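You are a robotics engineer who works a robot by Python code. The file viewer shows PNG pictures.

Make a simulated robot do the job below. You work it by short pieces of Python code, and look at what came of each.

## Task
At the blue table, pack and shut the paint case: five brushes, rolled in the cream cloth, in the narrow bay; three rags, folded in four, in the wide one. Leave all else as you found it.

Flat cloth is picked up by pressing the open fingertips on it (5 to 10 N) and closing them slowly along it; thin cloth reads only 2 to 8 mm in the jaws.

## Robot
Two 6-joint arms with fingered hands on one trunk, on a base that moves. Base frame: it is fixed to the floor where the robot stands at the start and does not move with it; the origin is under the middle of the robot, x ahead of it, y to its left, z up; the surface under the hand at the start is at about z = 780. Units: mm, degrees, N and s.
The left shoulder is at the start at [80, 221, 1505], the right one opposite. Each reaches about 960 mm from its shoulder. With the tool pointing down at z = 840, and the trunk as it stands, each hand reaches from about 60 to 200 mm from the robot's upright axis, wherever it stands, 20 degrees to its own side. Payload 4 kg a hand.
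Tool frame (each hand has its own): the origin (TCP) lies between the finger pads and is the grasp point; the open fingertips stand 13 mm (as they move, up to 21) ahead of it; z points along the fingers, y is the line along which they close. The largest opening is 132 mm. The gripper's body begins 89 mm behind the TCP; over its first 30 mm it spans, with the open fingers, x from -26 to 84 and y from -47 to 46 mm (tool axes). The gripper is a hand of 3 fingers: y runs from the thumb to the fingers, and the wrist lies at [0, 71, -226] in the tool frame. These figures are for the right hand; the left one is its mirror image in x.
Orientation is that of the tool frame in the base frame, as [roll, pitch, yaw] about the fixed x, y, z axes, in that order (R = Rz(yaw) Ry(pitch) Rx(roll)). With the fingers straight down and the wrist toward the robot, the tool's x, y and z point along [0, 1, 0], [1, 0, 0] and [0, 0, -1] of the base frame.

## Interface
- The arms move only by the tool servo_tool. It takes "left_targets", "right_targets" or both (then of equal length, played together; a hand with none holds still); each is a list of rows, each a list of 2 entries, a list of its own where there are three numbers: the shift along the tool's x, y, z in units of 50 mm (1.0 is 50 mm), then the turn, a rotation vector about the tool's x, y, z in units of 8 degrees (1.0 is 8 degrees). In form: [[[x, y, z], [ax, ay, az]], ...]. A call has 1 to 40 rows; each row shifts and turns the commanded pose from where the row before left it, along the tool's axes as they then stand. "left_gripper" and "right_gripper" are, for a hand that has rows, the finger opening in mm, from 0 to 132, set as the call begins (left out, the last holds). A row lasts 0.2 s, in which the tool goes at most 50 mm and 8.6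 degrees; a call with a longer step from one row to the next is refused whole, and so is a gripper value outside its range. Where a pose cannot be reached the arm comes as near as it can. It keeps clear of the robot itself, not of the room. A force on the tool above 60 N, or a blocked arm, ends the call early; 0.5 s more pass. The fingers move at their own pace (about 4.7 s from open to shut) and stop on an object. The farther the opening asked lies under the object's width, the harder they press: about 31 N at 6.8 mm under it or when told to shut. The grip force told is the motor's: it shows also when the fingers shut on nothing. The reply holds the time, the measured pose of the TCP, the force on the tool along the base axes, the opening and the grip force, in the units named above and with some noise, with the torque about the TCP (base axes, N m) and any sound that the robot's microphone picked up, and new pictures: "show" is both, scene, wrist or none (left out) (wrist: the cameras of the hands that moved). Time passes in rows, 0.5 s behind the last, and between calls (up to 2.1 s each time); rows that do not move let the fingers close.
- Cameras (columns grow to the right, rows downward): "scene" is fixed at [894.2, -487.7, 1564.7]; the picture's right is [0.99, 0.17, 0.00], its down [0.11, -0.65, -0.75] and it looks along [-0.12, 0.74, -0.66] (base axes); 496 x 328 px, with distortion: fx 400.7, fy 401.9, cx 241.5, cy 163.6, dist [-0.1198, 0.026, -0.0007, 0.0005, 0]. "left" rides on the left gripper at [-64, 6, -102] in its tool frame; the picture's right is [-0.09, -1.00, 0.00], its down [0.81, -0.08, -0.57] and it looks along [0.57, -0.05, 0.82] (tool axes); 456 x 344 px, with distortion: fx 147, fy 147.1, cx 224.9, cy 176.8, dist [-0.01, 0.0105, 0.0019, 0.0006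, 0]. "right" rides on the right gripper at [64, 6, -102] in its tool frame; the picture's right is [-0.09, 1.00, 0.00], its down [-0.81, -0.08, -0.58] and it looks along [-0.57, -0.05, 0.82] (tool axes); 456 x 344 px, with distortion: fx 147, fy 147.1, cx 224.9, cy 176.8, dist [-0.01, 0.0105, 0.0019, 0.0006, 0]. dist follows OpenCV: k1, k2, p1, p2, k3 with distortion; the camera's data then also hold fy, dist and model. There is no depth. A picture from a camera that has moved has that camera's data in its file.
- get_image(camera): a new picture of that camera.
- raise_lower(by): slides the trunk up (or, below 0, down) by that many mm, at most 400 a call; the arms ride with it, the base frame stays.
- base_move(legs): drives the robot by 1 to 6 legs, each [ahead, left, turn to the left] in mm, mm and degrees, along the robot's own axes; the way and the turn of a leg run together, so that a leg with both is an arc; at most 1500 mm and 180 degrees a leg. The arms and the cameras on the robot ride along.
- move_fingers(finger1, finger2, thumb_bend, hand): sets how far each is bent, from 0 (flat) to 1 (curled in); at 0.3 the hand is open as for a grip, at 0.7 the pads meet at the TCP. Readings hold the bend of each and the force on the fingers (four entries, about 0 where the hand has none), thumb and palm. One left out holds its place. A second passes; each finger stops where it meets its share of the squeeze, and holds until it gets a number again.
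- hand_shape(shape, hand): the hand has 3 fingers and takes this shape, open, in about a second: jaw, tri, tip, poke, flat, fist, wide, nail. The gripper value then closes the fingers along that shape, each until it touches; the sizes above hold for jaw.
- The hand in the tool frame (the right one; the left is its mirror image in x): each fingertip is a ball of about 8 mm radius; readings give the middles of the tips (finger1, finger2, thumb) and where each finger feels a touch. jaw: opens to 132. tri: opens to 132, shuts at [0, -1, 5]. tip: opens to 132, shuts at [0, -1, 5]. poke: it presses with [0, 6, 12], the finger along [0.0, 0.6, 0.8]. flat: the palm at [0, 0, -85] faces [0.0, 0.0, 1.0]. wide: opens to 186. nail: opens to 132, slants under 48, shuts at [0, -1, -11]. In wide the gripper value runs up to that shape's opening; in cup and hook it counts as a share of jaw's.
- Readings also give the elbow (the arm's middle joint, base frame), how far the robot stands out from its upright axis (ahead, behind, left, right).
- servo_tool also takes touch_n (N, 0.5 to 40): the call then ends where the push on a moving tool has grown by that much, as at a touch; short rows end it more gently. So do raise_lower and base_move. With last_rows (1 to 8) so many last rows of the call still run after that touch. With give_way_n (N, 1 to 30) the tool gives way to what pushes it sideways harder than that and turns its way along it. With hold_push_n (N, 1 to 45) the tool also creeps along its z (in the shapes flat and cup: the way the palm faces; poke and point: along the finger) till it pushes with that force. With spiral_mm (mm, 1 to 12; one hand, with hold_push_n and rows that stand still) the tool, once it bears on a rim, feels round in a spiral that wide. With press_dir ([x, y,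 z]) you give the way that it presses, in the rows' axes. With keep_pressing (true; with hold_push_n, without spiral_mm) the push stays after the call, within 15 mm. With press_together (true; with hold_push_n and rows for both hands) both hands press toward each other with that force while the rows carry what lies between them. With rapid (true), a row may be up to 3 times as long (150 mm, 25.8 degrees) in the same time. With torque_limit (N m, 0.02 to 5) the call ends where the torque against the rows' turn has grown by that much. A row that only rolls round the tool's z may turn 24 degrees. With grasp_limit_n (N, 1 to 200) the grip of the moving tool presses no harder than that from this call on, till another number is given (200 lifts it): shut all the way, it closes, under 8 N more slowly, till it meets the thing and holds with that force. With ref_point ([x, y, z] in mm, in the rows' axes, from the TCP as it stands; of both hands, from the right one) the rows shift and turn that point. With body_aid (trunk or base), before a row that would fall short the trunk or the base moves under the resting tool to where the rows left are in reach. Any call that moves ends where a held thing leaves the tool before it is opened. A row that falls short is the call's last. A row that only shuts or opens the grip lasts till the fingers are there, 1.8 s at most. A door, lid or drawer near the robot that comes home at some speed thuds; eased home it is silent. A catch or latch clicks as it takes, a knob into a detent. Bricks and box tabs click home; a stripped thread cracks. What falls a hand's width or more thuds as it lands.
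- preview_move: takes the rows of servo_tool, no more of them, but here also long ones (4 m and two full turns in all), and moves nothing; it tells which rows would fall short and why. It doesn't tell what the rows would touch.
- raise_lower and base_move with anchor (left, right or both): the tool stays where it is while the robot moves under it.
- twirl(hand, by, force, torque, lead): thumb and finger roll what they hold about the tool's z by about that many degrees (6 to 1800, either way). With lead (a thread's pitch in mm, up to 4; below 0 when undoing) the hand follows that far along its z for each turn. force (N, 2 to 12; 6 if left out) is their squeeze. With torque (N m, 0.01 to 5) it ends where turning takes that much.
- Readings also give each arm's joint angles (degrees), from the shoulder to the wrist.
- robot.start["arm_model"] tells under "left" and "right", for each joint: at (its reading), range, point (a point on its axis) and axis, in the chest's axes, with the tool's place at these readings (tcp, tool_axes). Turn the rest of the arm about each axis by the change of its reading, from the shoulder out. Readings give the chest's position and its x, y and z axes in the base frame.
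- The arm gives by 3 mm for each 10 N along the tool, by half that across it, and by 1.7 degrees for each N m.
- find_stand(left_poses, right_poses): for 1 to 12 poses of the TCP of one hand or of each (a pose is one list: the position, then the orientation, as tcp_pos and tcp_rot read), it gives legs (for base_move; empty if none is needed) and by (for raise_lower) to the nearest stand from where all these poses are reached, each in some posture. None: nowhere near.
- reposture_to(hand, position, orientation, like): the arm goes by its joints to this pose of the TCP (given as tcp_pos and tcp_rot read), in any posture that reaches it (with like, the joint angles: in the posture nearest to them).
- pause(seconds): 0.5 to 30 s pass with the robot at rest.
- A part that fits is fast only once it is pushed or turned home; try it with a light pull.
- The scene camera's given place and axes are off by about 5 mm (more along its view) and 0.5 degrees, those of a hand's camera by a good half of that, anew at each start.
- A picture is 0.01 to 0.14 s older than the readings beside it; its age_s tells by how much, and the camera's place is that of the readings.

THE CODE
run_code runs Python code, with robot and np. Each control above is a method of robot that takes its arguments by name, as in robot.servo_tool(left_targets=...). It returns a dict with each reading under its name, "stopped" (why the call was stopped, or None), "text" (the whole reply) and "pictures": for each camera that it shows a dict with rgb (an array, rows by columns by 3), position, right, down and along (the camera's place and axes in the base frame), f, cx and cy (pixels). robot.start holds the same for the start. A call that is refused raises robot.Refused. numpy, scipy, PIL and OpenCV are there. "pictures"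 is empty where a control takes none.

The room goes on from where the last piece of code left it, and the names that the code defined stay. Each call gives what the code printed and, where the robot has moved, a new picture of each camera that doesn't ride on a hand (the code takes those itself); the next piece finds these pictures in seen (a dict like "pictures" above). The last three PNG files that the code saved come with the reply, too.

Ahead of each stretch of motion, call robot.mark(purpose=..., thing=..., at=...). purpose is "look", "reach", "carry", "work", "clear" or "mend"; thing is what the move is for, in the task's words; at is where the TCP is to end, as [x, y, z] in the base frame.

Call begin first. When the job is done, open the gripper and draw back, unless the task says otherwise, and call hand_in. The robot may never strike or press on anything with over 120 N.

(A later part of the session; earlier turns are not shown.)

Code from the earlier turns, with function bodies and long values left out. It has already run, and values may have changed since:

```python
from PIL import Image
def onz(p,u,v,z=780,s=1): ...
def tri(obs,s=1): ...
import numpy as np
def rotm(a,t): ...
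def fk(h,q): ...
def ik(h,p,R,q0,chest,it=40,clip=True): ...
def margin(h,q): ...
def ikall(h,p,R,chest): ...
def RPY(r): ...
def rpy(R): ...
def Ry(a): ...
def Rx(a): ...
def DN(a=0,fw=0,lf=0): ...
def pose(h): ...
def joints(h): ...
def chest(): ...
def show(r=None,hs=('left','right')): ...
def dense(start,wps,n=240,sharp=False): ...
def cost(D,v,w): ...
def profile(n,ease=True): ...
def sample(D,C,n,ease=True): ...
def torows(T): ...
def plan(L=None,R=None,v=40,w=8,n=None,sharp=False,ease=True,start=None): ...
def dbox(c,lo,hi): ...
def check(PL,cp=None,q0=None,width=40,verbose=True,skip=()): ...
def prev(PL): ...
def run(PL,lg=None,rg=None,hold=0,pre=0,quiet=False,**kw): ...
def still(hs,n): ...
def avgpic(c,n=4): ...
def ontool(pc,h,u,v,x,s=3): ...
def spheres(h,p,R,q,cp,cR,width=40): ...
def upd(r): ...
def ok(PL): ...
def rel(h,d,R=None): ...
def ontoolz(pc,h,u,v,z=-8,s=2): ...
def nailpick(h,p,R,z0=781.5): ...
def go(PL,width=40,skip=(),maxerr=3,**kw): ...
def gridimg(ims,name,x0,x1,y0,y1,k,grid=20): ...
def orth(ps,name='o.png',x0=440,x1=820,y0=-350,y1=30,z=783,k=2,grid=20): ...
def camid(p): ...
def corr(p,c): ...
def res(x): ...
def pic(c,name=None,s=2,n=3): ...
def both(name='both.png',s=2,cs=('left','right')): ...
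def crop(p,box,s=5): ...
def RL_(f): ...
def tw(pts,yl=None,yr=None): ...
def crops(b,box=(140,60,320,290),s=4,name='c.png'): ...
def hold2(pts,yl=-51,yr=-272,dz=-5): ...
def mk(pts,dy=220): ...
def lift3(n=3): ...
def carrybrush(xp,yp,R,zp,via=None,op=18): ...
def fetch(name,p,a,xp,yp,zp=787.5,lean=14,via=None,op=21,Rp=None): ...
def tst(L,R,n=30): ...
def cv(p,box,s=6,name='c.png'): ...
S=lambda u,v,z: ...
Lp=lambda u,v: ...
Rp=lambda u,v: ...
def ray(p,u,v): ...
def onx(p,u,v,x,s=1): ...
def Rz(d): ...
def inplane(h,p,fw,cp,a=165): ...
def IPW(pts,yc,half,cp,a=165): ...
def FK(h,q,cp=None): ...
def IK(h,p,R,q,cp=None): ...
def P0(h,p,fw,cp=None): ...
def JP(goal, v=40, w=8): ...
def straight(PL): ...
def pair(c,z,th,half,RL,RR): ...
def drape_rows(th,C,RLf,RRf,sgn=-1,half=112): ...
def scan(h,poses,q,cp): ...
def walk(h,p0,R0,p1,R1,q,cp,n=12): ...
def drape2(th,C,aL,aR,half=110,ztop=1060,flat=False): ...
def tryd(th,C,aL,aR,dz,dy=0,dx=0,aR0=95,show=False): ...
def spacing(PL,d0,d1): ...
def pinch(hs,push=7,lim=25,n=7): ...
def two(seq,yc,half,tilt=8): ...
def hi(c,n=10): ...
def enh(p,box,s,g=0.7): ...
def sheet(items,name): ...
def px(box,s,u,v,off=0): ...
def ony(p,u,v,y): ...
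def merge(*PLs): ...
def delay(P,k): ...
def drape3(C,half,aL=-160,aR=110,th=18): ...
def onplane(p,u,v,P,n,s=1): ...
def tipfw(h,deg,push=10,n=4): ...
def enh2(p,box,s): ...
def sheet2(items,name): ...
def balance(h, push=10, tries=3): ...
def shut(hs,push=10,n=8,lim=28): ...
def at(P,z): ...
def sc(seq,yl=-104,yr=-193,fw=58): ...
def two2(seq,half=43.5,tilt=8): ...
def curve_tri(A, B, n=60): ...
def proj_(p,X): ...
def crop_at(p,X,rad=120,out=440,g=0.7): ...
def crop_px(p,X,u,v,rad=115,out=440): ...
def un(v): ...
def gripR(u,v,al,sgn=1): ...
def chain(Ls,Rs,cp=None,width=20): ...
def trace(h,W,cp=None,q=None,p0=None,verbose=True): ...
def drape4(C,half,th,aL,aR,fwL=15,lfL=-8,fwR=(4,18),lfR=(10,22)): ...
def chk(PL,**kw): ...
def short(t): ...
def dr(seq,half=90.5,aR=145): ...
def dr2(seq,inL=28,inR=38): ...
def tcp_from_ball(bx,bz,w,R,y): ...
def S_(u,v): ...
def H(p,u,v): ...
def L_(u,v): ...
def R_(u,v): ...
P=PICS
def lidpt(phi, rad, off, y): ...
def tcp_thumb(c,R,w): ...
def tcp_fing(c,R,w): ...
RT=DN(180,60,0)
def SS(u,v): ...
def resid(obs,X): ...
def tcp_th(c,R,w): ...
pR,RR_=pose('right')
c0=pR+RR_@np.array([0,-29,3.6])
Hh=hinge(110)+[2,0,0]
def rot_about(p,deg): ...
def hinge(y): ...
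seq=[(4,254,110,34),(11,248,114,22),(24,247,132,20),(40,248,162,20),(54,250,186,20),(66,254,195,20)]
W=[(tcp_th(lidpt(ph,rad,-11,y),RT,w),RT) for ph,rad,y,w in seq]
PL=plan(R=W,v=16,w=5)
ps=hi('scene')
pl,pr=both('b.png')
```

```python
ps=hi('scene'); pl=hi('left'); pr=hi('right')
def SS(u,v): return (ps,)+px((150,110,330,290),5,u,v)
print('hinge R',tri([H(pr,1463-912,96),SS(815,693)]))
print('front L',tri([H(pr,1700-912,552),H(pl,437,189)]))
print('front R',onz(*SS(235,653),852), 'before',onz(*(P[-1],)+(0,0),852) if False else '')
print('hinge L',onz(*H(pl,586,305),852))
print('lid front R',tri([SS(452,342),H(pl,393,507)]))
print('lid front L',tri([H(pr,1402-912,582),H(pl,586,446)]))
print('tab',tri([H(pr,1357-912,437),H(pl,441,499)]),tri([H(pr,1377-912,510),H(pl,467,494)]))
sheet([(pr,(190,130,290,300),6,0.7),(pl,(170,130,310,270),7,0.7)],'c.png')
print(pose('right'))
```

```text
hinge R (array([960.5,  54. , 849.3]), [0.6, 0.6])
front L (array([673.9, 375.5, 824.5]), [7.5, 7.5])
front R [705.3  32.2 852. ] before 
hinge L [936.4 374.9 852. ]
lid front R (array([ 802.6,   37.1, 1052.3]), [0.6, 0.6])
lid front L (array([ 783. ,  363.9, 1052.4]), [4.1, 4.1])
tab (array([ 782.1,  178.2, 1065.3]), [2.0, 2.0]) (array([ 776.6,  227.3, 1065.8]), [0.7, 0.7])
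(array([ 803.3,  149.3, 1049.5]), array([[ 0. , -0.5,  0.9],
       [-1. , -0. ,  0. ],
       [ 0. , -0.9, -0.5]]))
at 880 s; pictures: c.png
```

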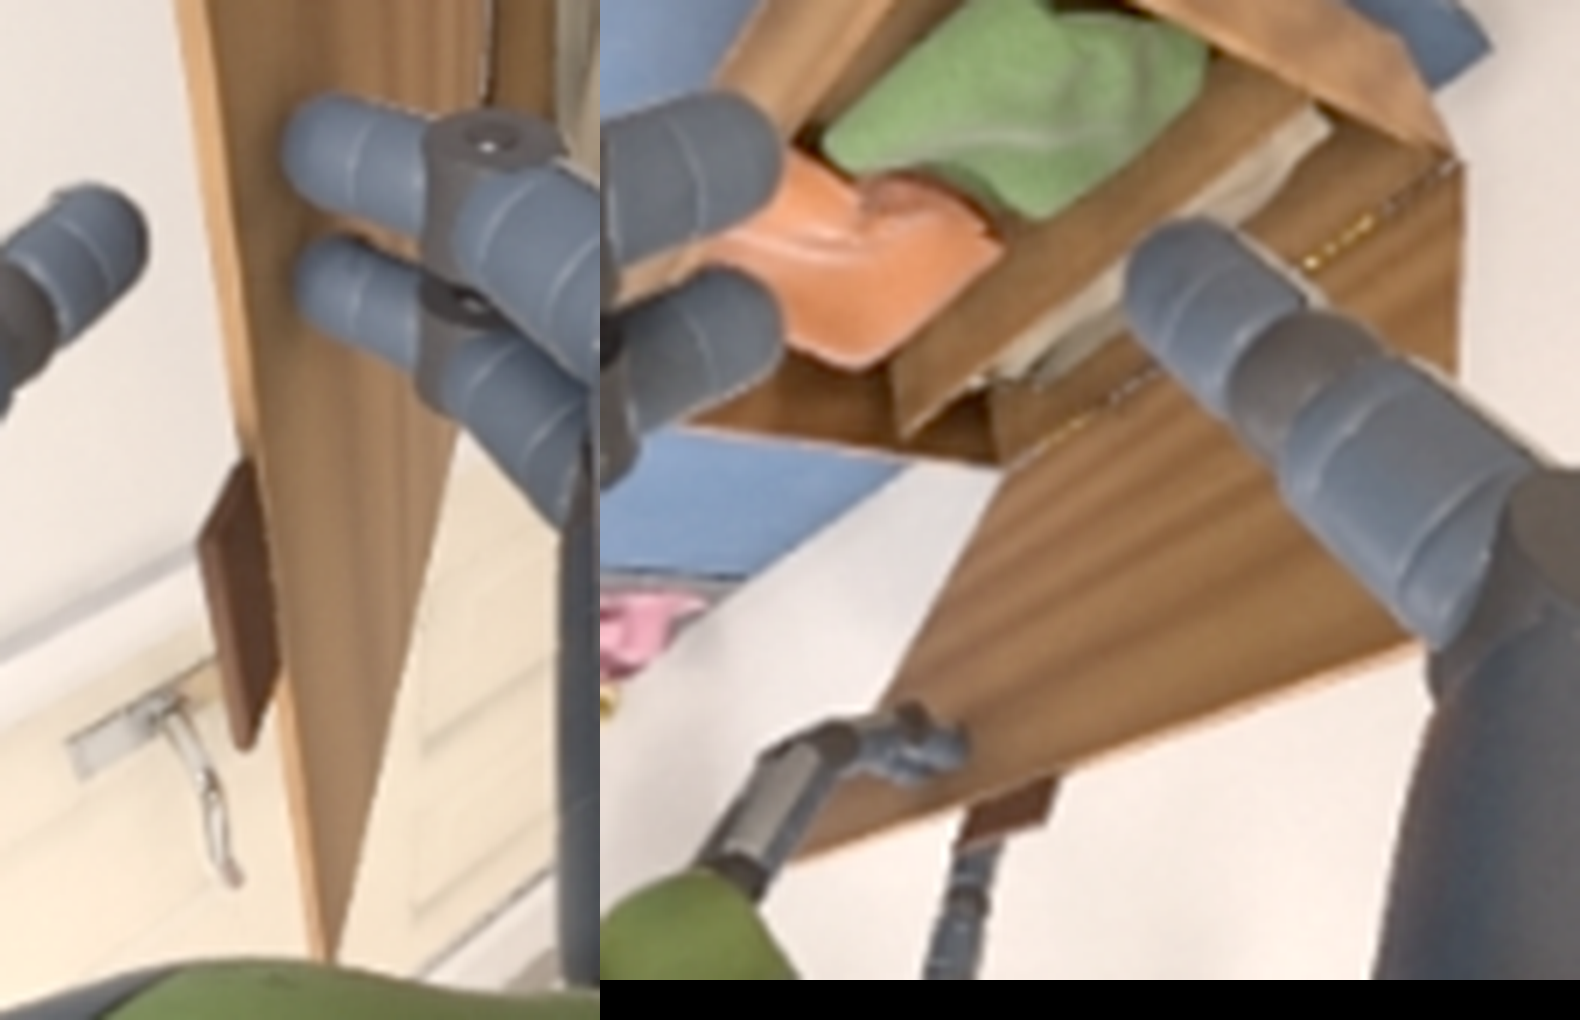

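```python
Hc=np.array([955.5,212,852.]); ang=np.radians(3.4); ea=np.array([-np.sin(ang),np.cos(ang),0]); fa=np.array([-np.cos(ang),-np.sin(ang),0]); up=np.array([0,0,1.])
def lp(phi,rad,off,lat):
    f=np.radians(phi); er=fa*np.sin(f)+up*np.cos(f); en=fa*np.cos(f)-up*np.sin(f); return Hc+ea*lat+er*rad+en*off
from scipy.spatial.transform import Rotation as Rot
RT2=Rot.from_euler('z',3.4,degrees=True).as_matrix()@RT
W=[(tcp_fing(lp(ph,rad,8,lat),RT2,20),RT2) for ph,rad,lat in [(50,243,-34),(60,249,-12),(68,256,0),(76,265,0)]]
print(np.round([w[0] for w in W]))
PL=plan(R=W,v=15,w=5)
robot.mark(purpose='work',thing='lid of the paint case',at=np.round(W[-1][0]).tolist())
r=go(PL,width=20,skip=('lid3','wall','lid2','lid1'))
ps=hi('scene'); pl=hi('left'); pr=hi('right')
sheet([(pr,(170,60,350,260),5,0.7),(ps,(150,130,330,290),5,0.75)],'c.png')
```

```text
[[ 771.  167. 1022.]
 [ 741.  187.  989.]
 [ 720.  198.  960.]
 [ 701.  197.  928.]]
right rows 14 ikerr 0.3 margin 47 maxstep 2 qend [ -46.    1.   74. -117.  -50.  -61.] {}
t 883.4 stopped None base [144.8, 136.5, 0.0] chest [144.1, 138.0, 1476.6] 
  right [701.5, 197.4, 926.7] [-119.9, -0.1, -86.6] F [2.8, -1.3, -2.3] w 20.0 g 0.1 q [ -47.     0.6   74.6 -117.3  -50.   -60.8] ff [0.2, 0.3, 0.0, 0.0, 0.0, 0.1]
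at 883 s; pictures: scene, c.png
```

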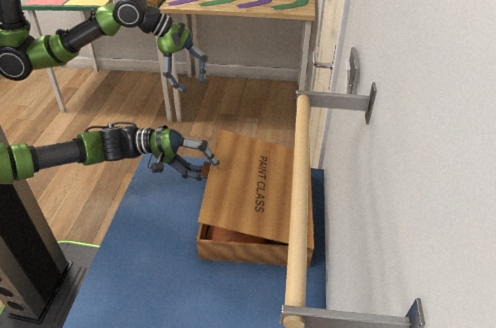

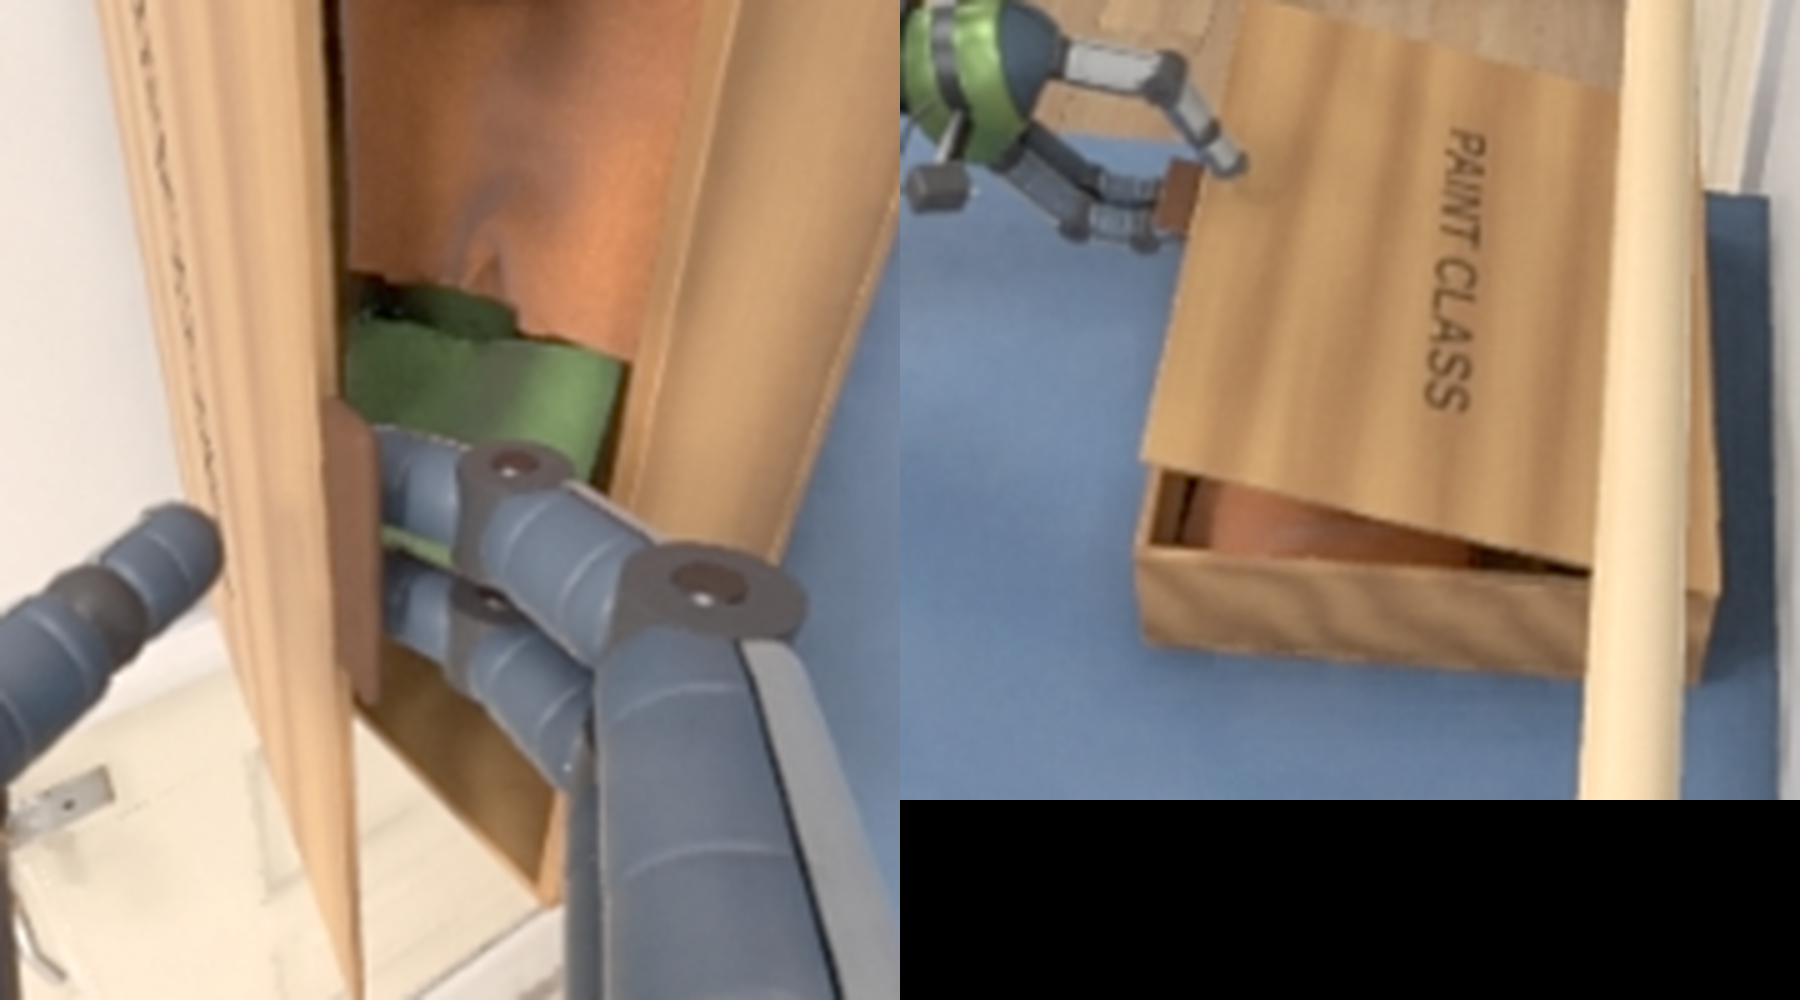

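```python
c90=lp(90,269.5,8,0)
W=[(tcp_fing(lp(82,268,8,0),RT2,20),RT2),(tcp_fing(lp(87,269.5,8,0),RT2,20),RT2),(tcp_fing(c90,RT2,20),RT2),(tcp_fing(c90-[0,0,17],RT2,20),RT2)]
print(np.round([w[0] for w in W]))
PL=plan(R=W,v=7,w=5)
robot.mark(purpose='work',thing='lid of the paint case',at=np.round(W[-1][0]).tolist())
r=go(PL,width=20,skip=('lid3','wall','lid2','lid1','cfront'),touch_n=5)
print([l for l in r['text'].split('\n') if 'sound' in l.lower() or 'mic' in l.lower() or 'click' in l.lower() or 'thud' in l.lower()])
ps=hi('scene'); pl=hi('left'); pr=hi('right')
sheet([(pr,(170,60,350,260),5,0.7),(ps,(150,130,330,290),5,0.75)],'c.png')
```

```text
[[694. 196. 901.]
 [691. 196. 878.]
 [691. 196. 863.]
 [691. 196. 846.]]
right rows 14 ikerr 0.2 margin 37 maxstep 2 qend [ -48.    8.   50. -127.  -60.  -44.] {}
t 886.8 stopped stopped in row 11 (right hand): the force on the tool changed by as much as was asked; the commanded pose now lies on the row's line, as far along as the tool got base [144.8, 136.5, 0.0] chest [143.4, 137.6, 1476.6] 
  right [690.3, 197.8, 873.0] [-119.9, 0.0, -86.6] F [0.9, -2.0, 2.1] w 20.3 g 0.1 q [ -48.3    3.9   60.7 -123.2  -56.5  -50.1] ff [2.6, 2.8, 0.0, 0.0, 0.0, 0.0]
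[]
at 887 s; pictures: scene, c.png
```

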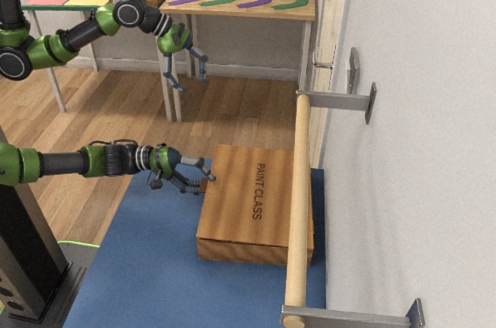

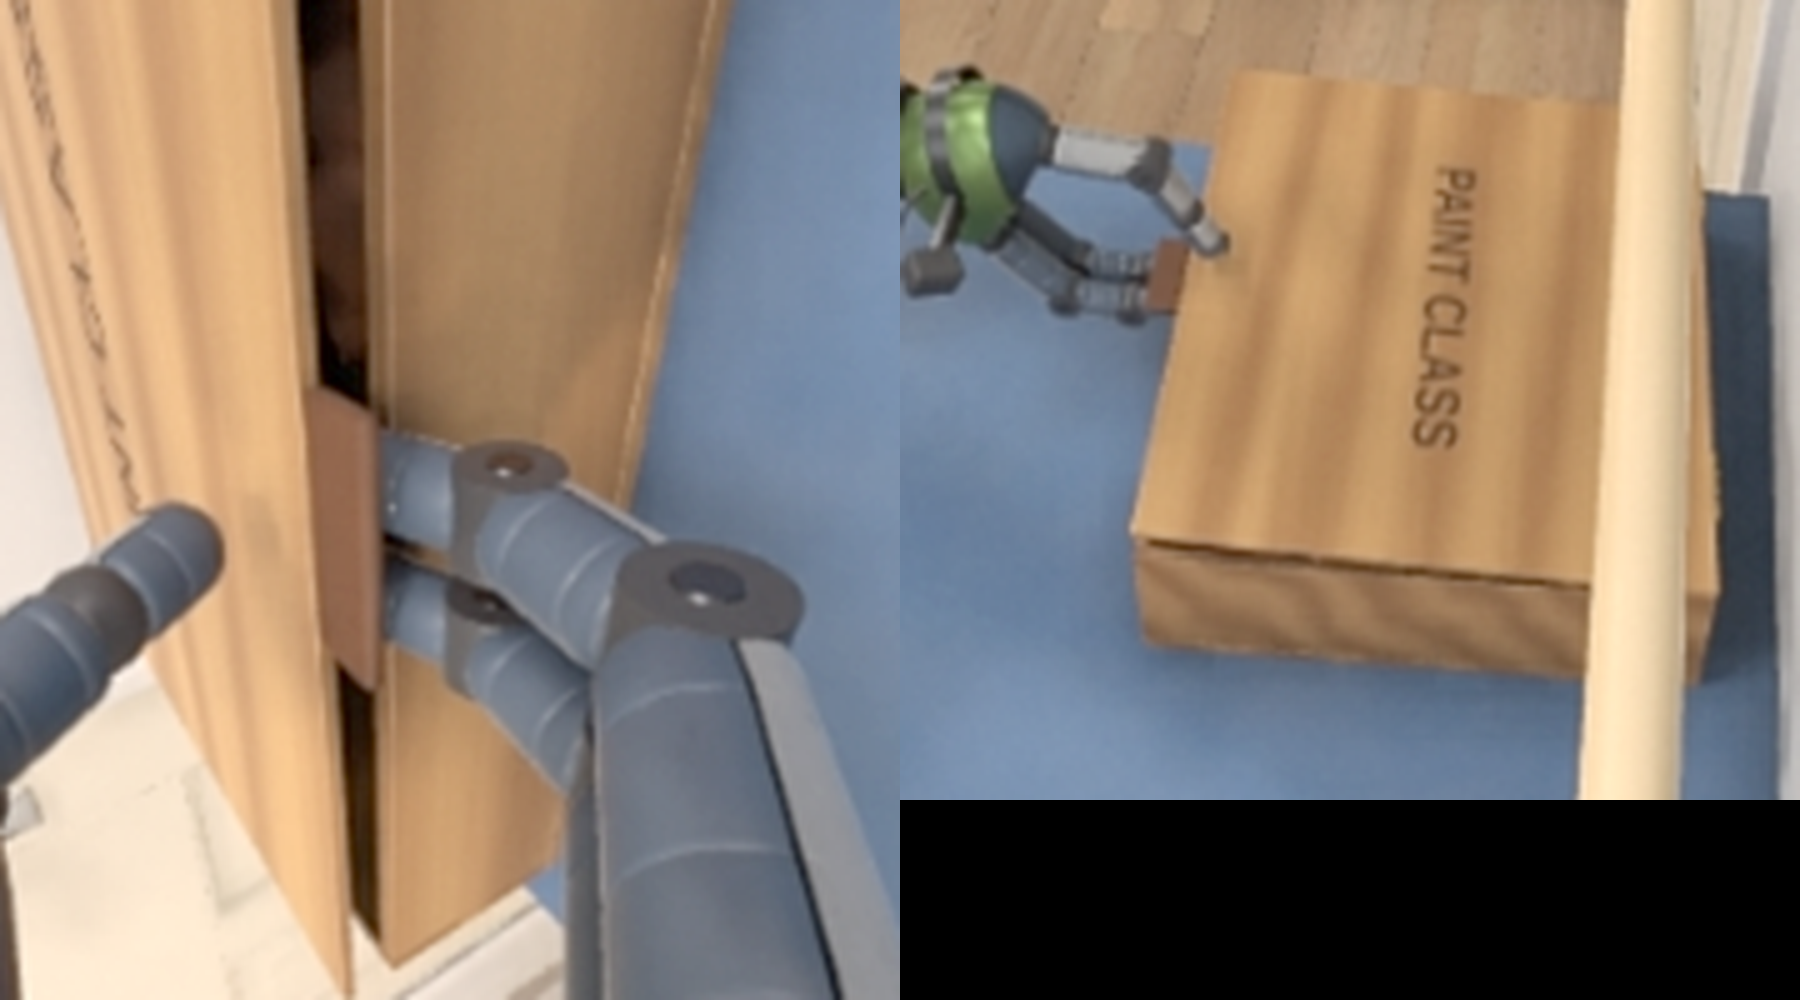

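```python
pR,RR_=pose('right')
W=[(pR+fa*6.5+[0,0,0.5],RR_),(pR+fa*7+[0,0,-10],RR_),(pR+fa*6+[0,0,-19],RR_),(pR+fa*4+[0,0,-30],RR_)]
PL=plan(R=W,v=4.5,w=5)
r=go(PL,width=20,skip=('lid3','wall','lid2','lid1','cfront'),touch_n=5)
print(r['text'][-400:])
ps=hi('scene'); pl=hi('left'); pr=hi('right')
sheet([(pr,(170,60,350,260),5,0.7),(ps,(150,130,330,290),5,0.75)],'c.png')
```

```text
right rows 11 ikerr 0.1 margin 37 maxstep 2 qend [ -48.    8.   49. -127.  -61.  -43.] {}
t 889.7 stopped stopped in row 11 (right hand): the force on the tool changed by as much as was asked; the commanded pose now lies on the row's line, as far along as the tool got base [144.8, 136.5, 0.1] chest [143.9, 138.0, 1476.6] 
  right [686.4, 197.9, 846.7] [-119.7, 0.0, -86.6] F [2.1, -0.4, 2.4] w 20.0 g 0.1 q [ -48.8    6.7   51.8 -126.1  -60.5  -44.4] ff [0.1, 0.0, 0.1, 0.1, 3.0, 0.0]
eft (down, up): [-729.0, 111.0]
robot x, y, heading: [144.8, 136.5, 0.1]
stands out: [570.0, 290.0, 360.0, 320.0]
chest position: [143.9, 138.0, 1476.6]
chest axes: [[1.0, 0.0044, -0.0012], [-0.0044, 1.0, -0.0006], [0.0012, 0.0006, 1.0]]
stopped in row 11 (right hand): the force on the tool changed by as much as was asked; the commanded pose now lies on the row's line, as far along as the tool got
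at 890 s; pictures: scene, c.png
```

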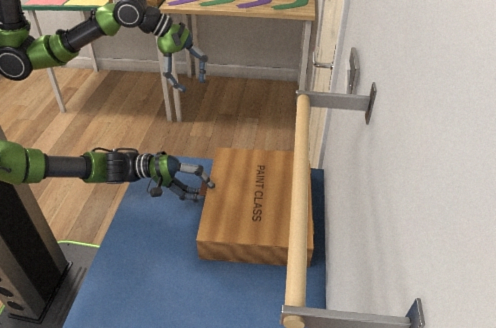

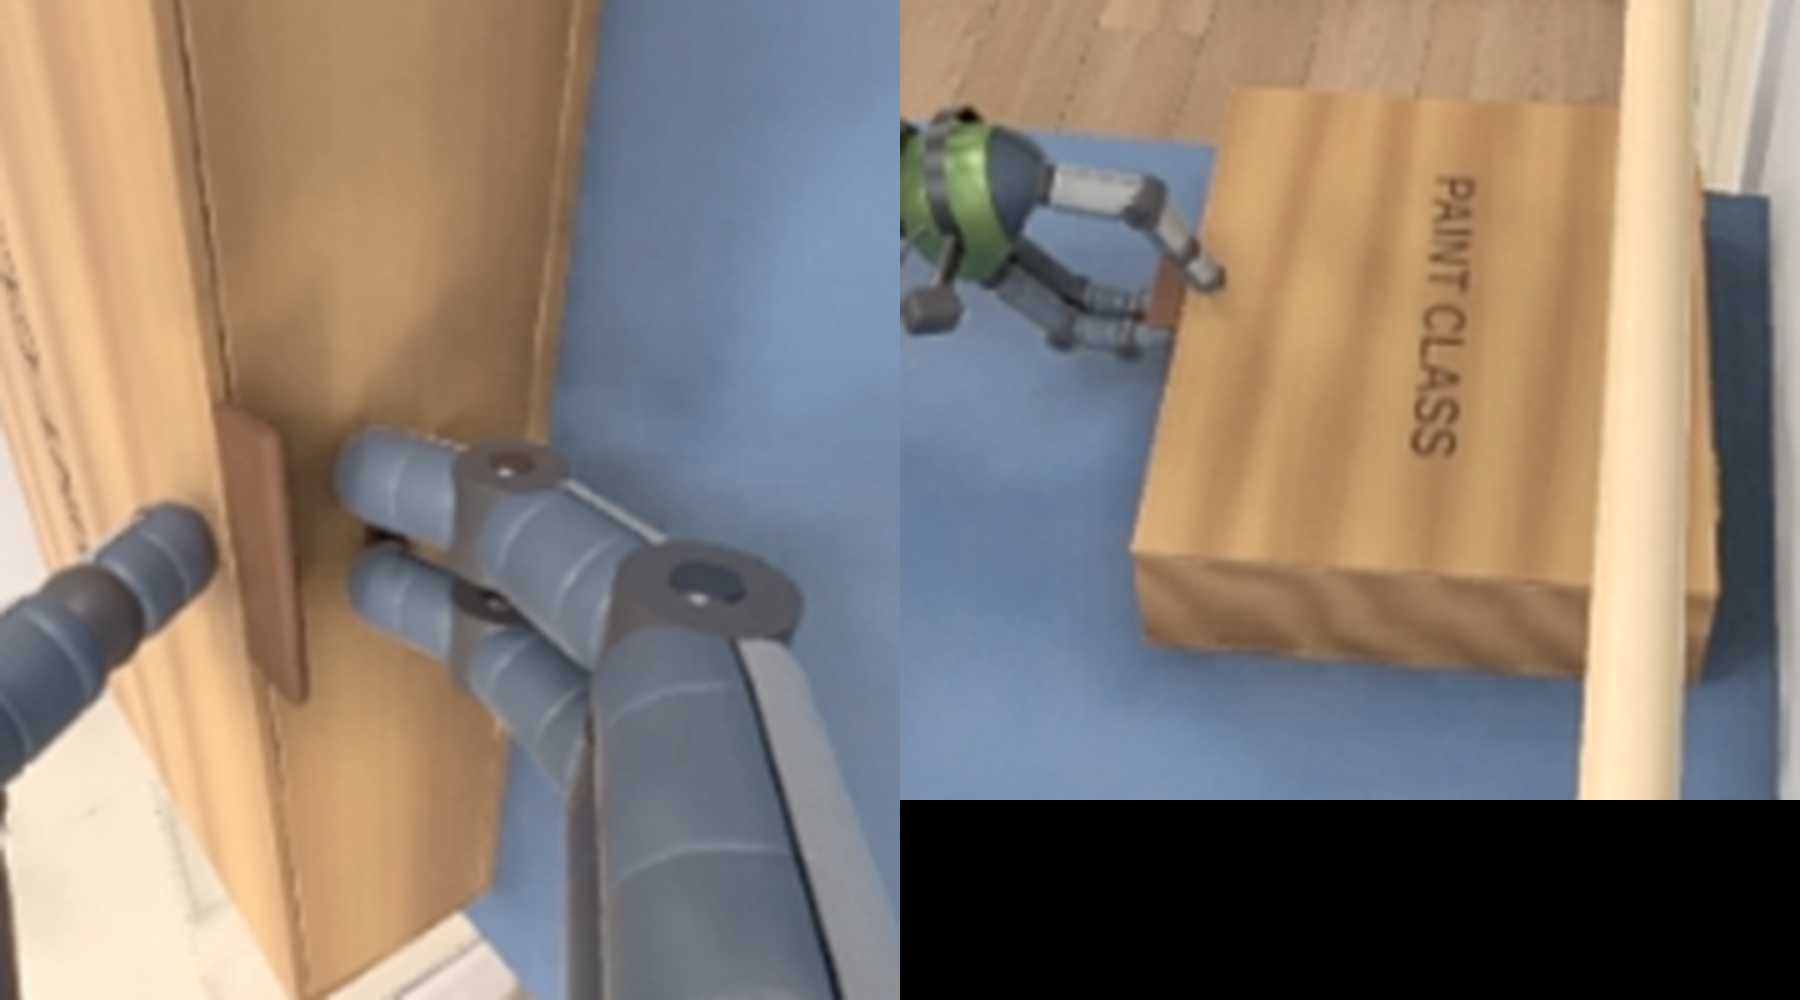

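```python
pR,RR_=pose('right')
W=[(pR+fa*8+[0,0,3],RR_),(pR+fa*40+[0,0,6],RR_),(np.array([600,150,915.]),DN(180,52,0))]
PL=plan(R=W,v=18,w=5)
robot.mark(purpose='clear',thing='paint case',at=[600,150,915])
r=go(PL,width=40,rg=60,skip=('lid3','wall','lid2','lid1','cfront'))
ps=hi('scene'); pl,pr=both('b.png')
Image.fromarray(enh(ps,(130,110,350,300),5,0.8)).save('s.png')
```

```text
right rows 10 ikerr 0.3 margin 38 maxstep 6 qend [ -56.  -13.   91. -100.  -57.  -75.] {}
t 892.2 stopped None base [144.8, 136.5, 0.1] chest [143.6, 137.6, 1476.6] 
  right [600.3, 148.5, 913.9] [-128.4, 0.2, -90.1] F [2.6, 0.2, -2.0] w 59.7 g 0.1 q [-55.8 -13.3  92.  -99.4 -57.3 -75.3] ff [0.1, 0.1, 0.0, 0.0, 0.1, 0.0]
at 892 s; pictures: scene, b.png, s.png
```

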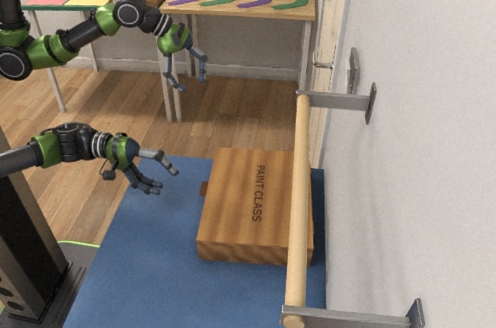

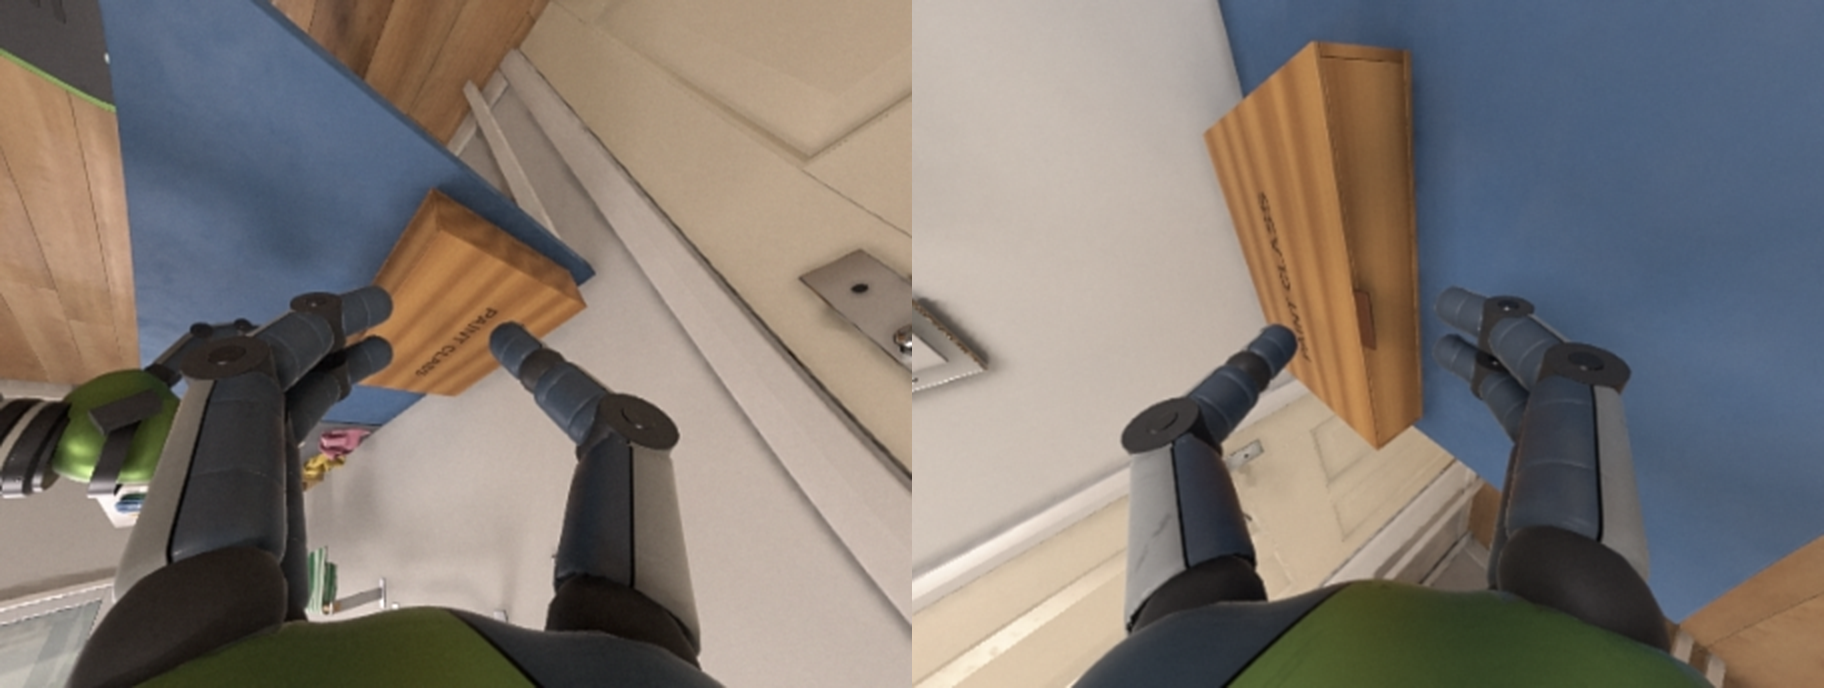

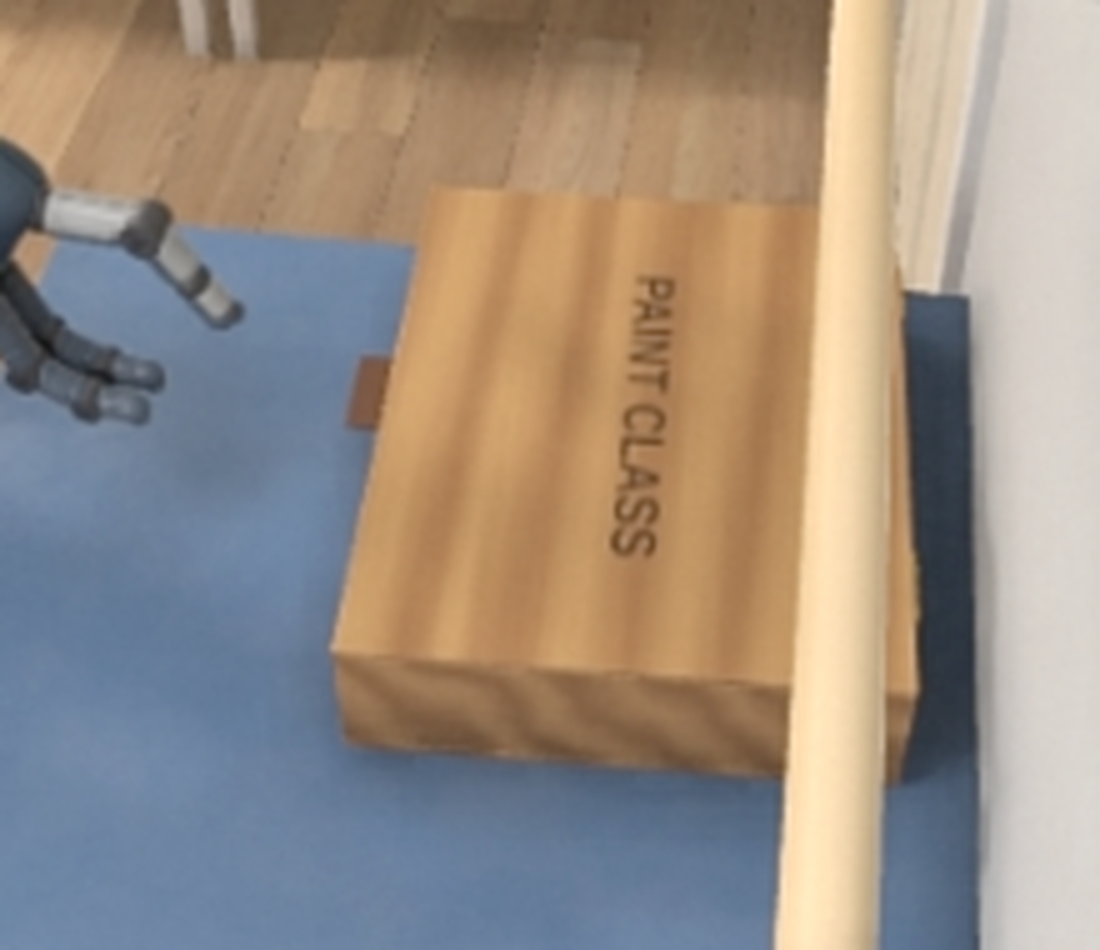

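```python
p0=robot.start['pictures']['scene']; ps=hi('scene')
Image.fromarray(np.hstack([np.array(Image.fromarray(p['rgb']).resize((992,656),Image.LANCZOS)) for p in (p0,ps)])).save('c.png')
sheet([(p0,(170,130,340,290),5,0.8),(ps,(170,130,340,290),5,0.8)],'c2.png')
```

```text
at 892 s; pictures: c.png, c2.png
```

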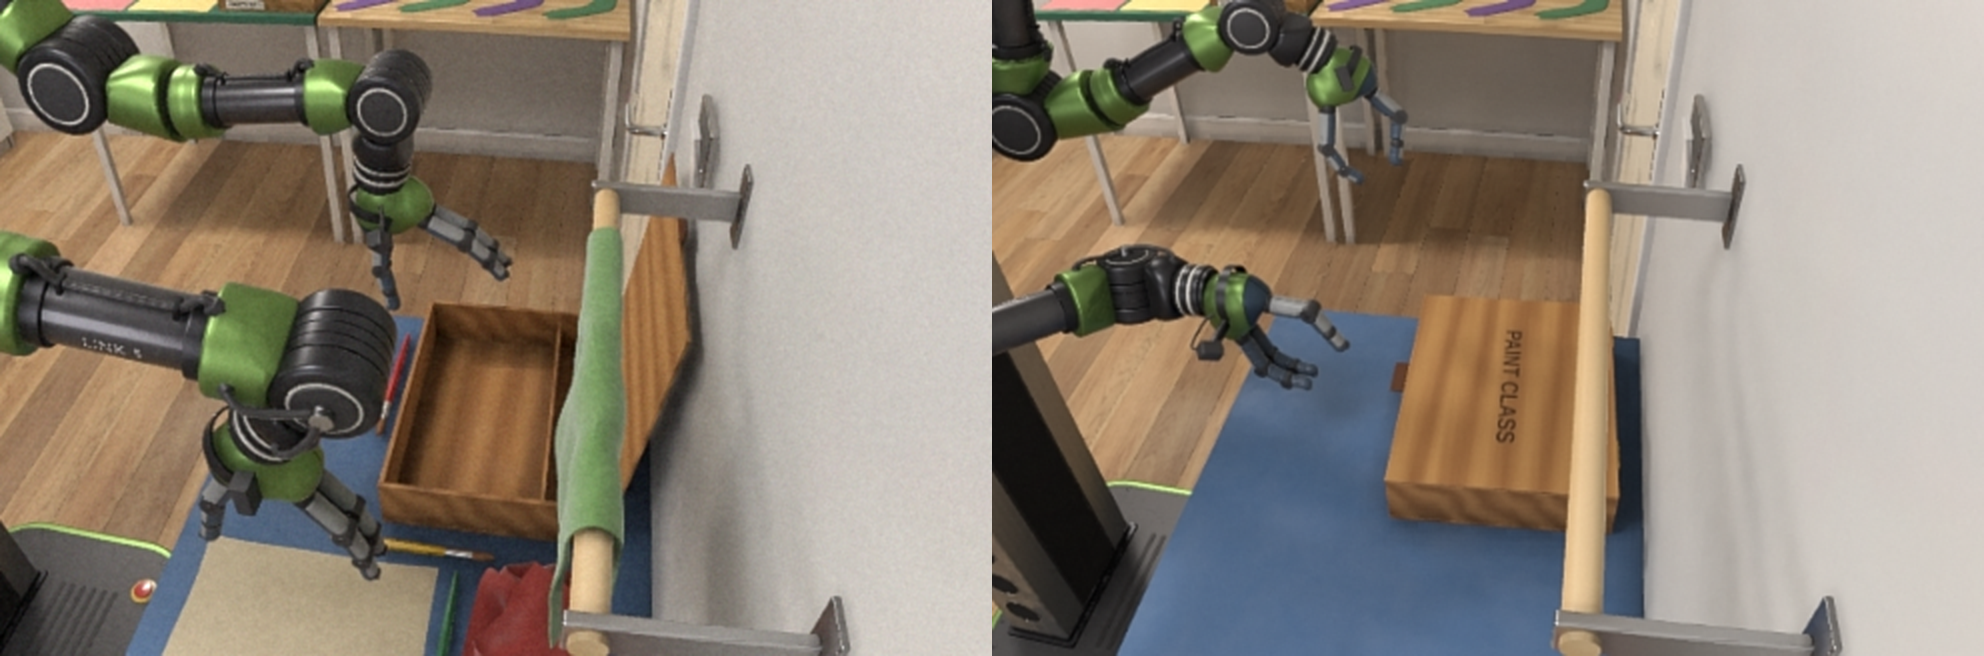

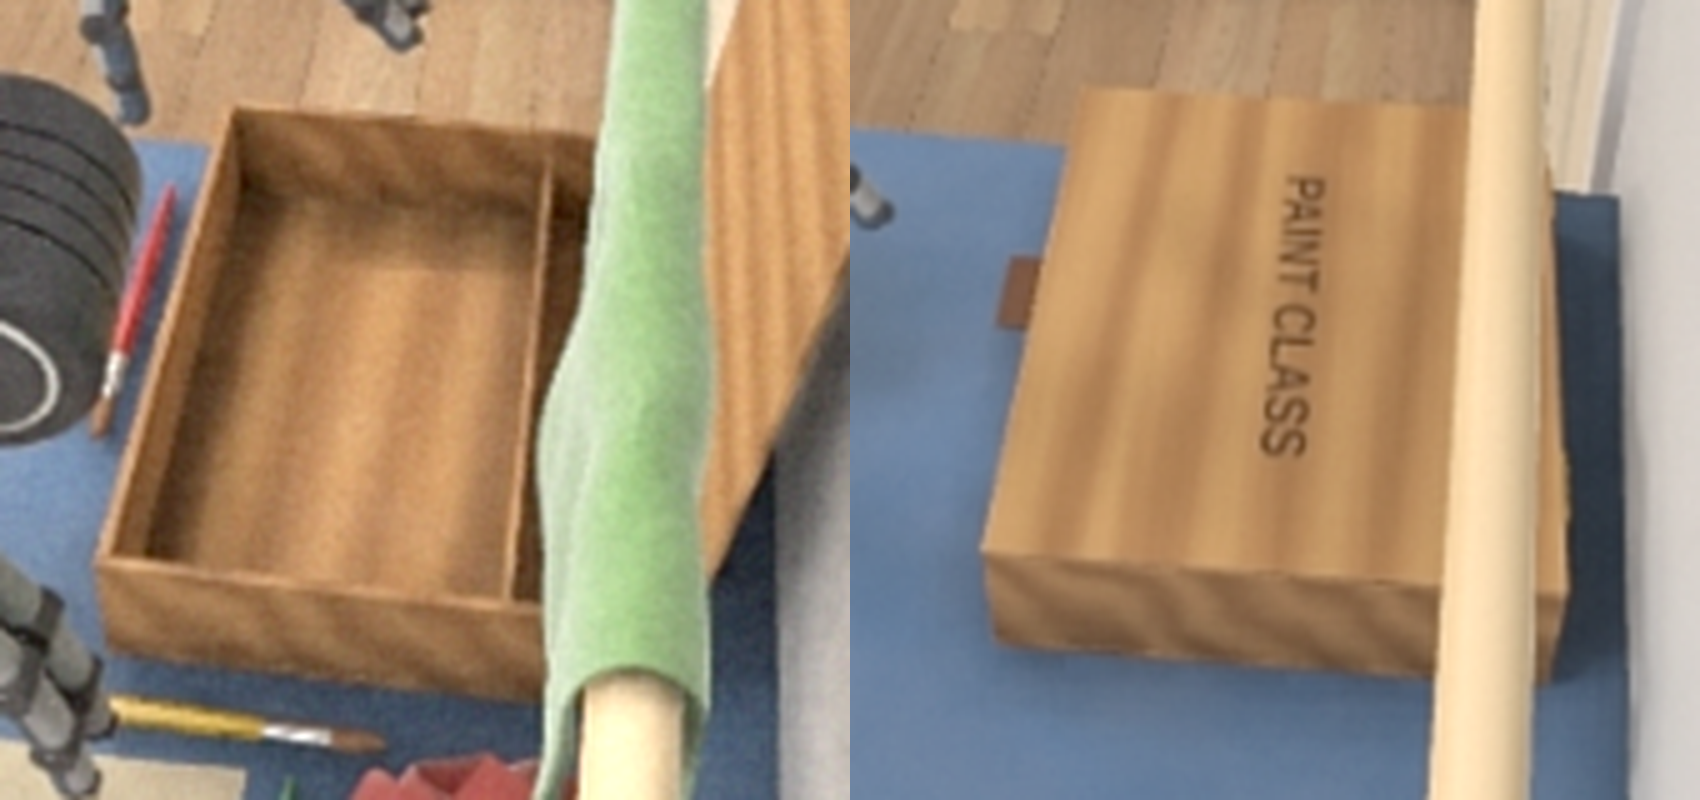

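```python
from PIL import Image
r = robot.get_image(camera="scene")
p = r["pictures"]["scene"] if "pictures" in r else r
im = Image.fromarray(np.asarray(p["rgb"]).astype(np.uint8))
im = im.resize((im.width*3, im.height*3), Image.LANCZOS)
im.save("final_check.png")
print(r.get("text",""))
```

```text
taken
at 892 s; pictures: final_check.png
```

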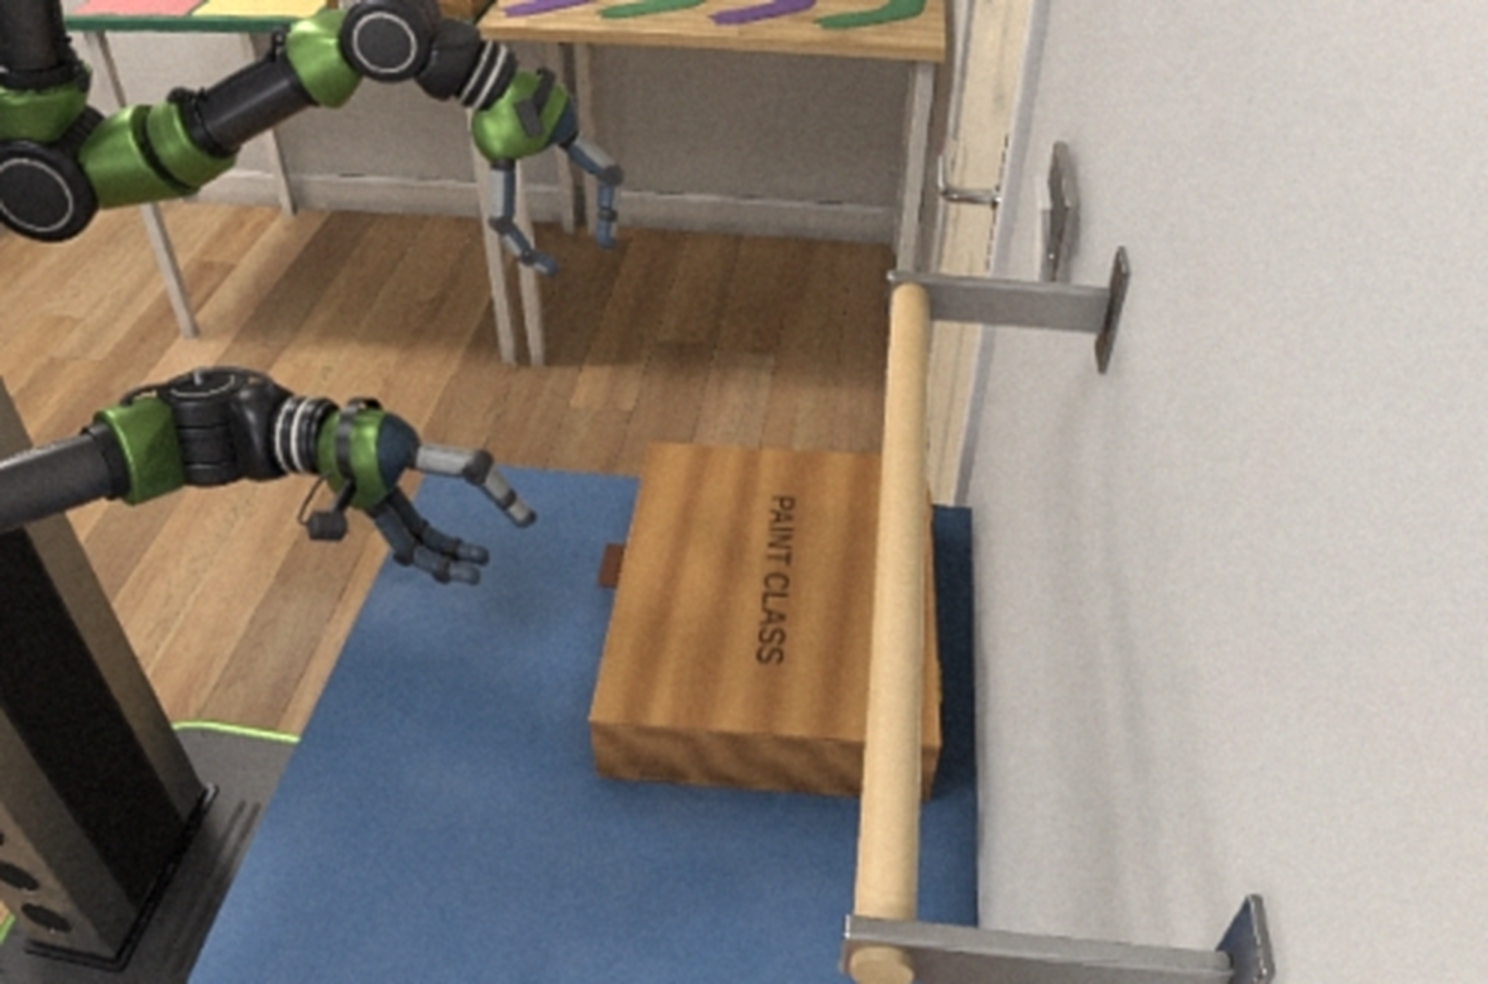

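Request:
hand_in()

```text
Handed in.
```

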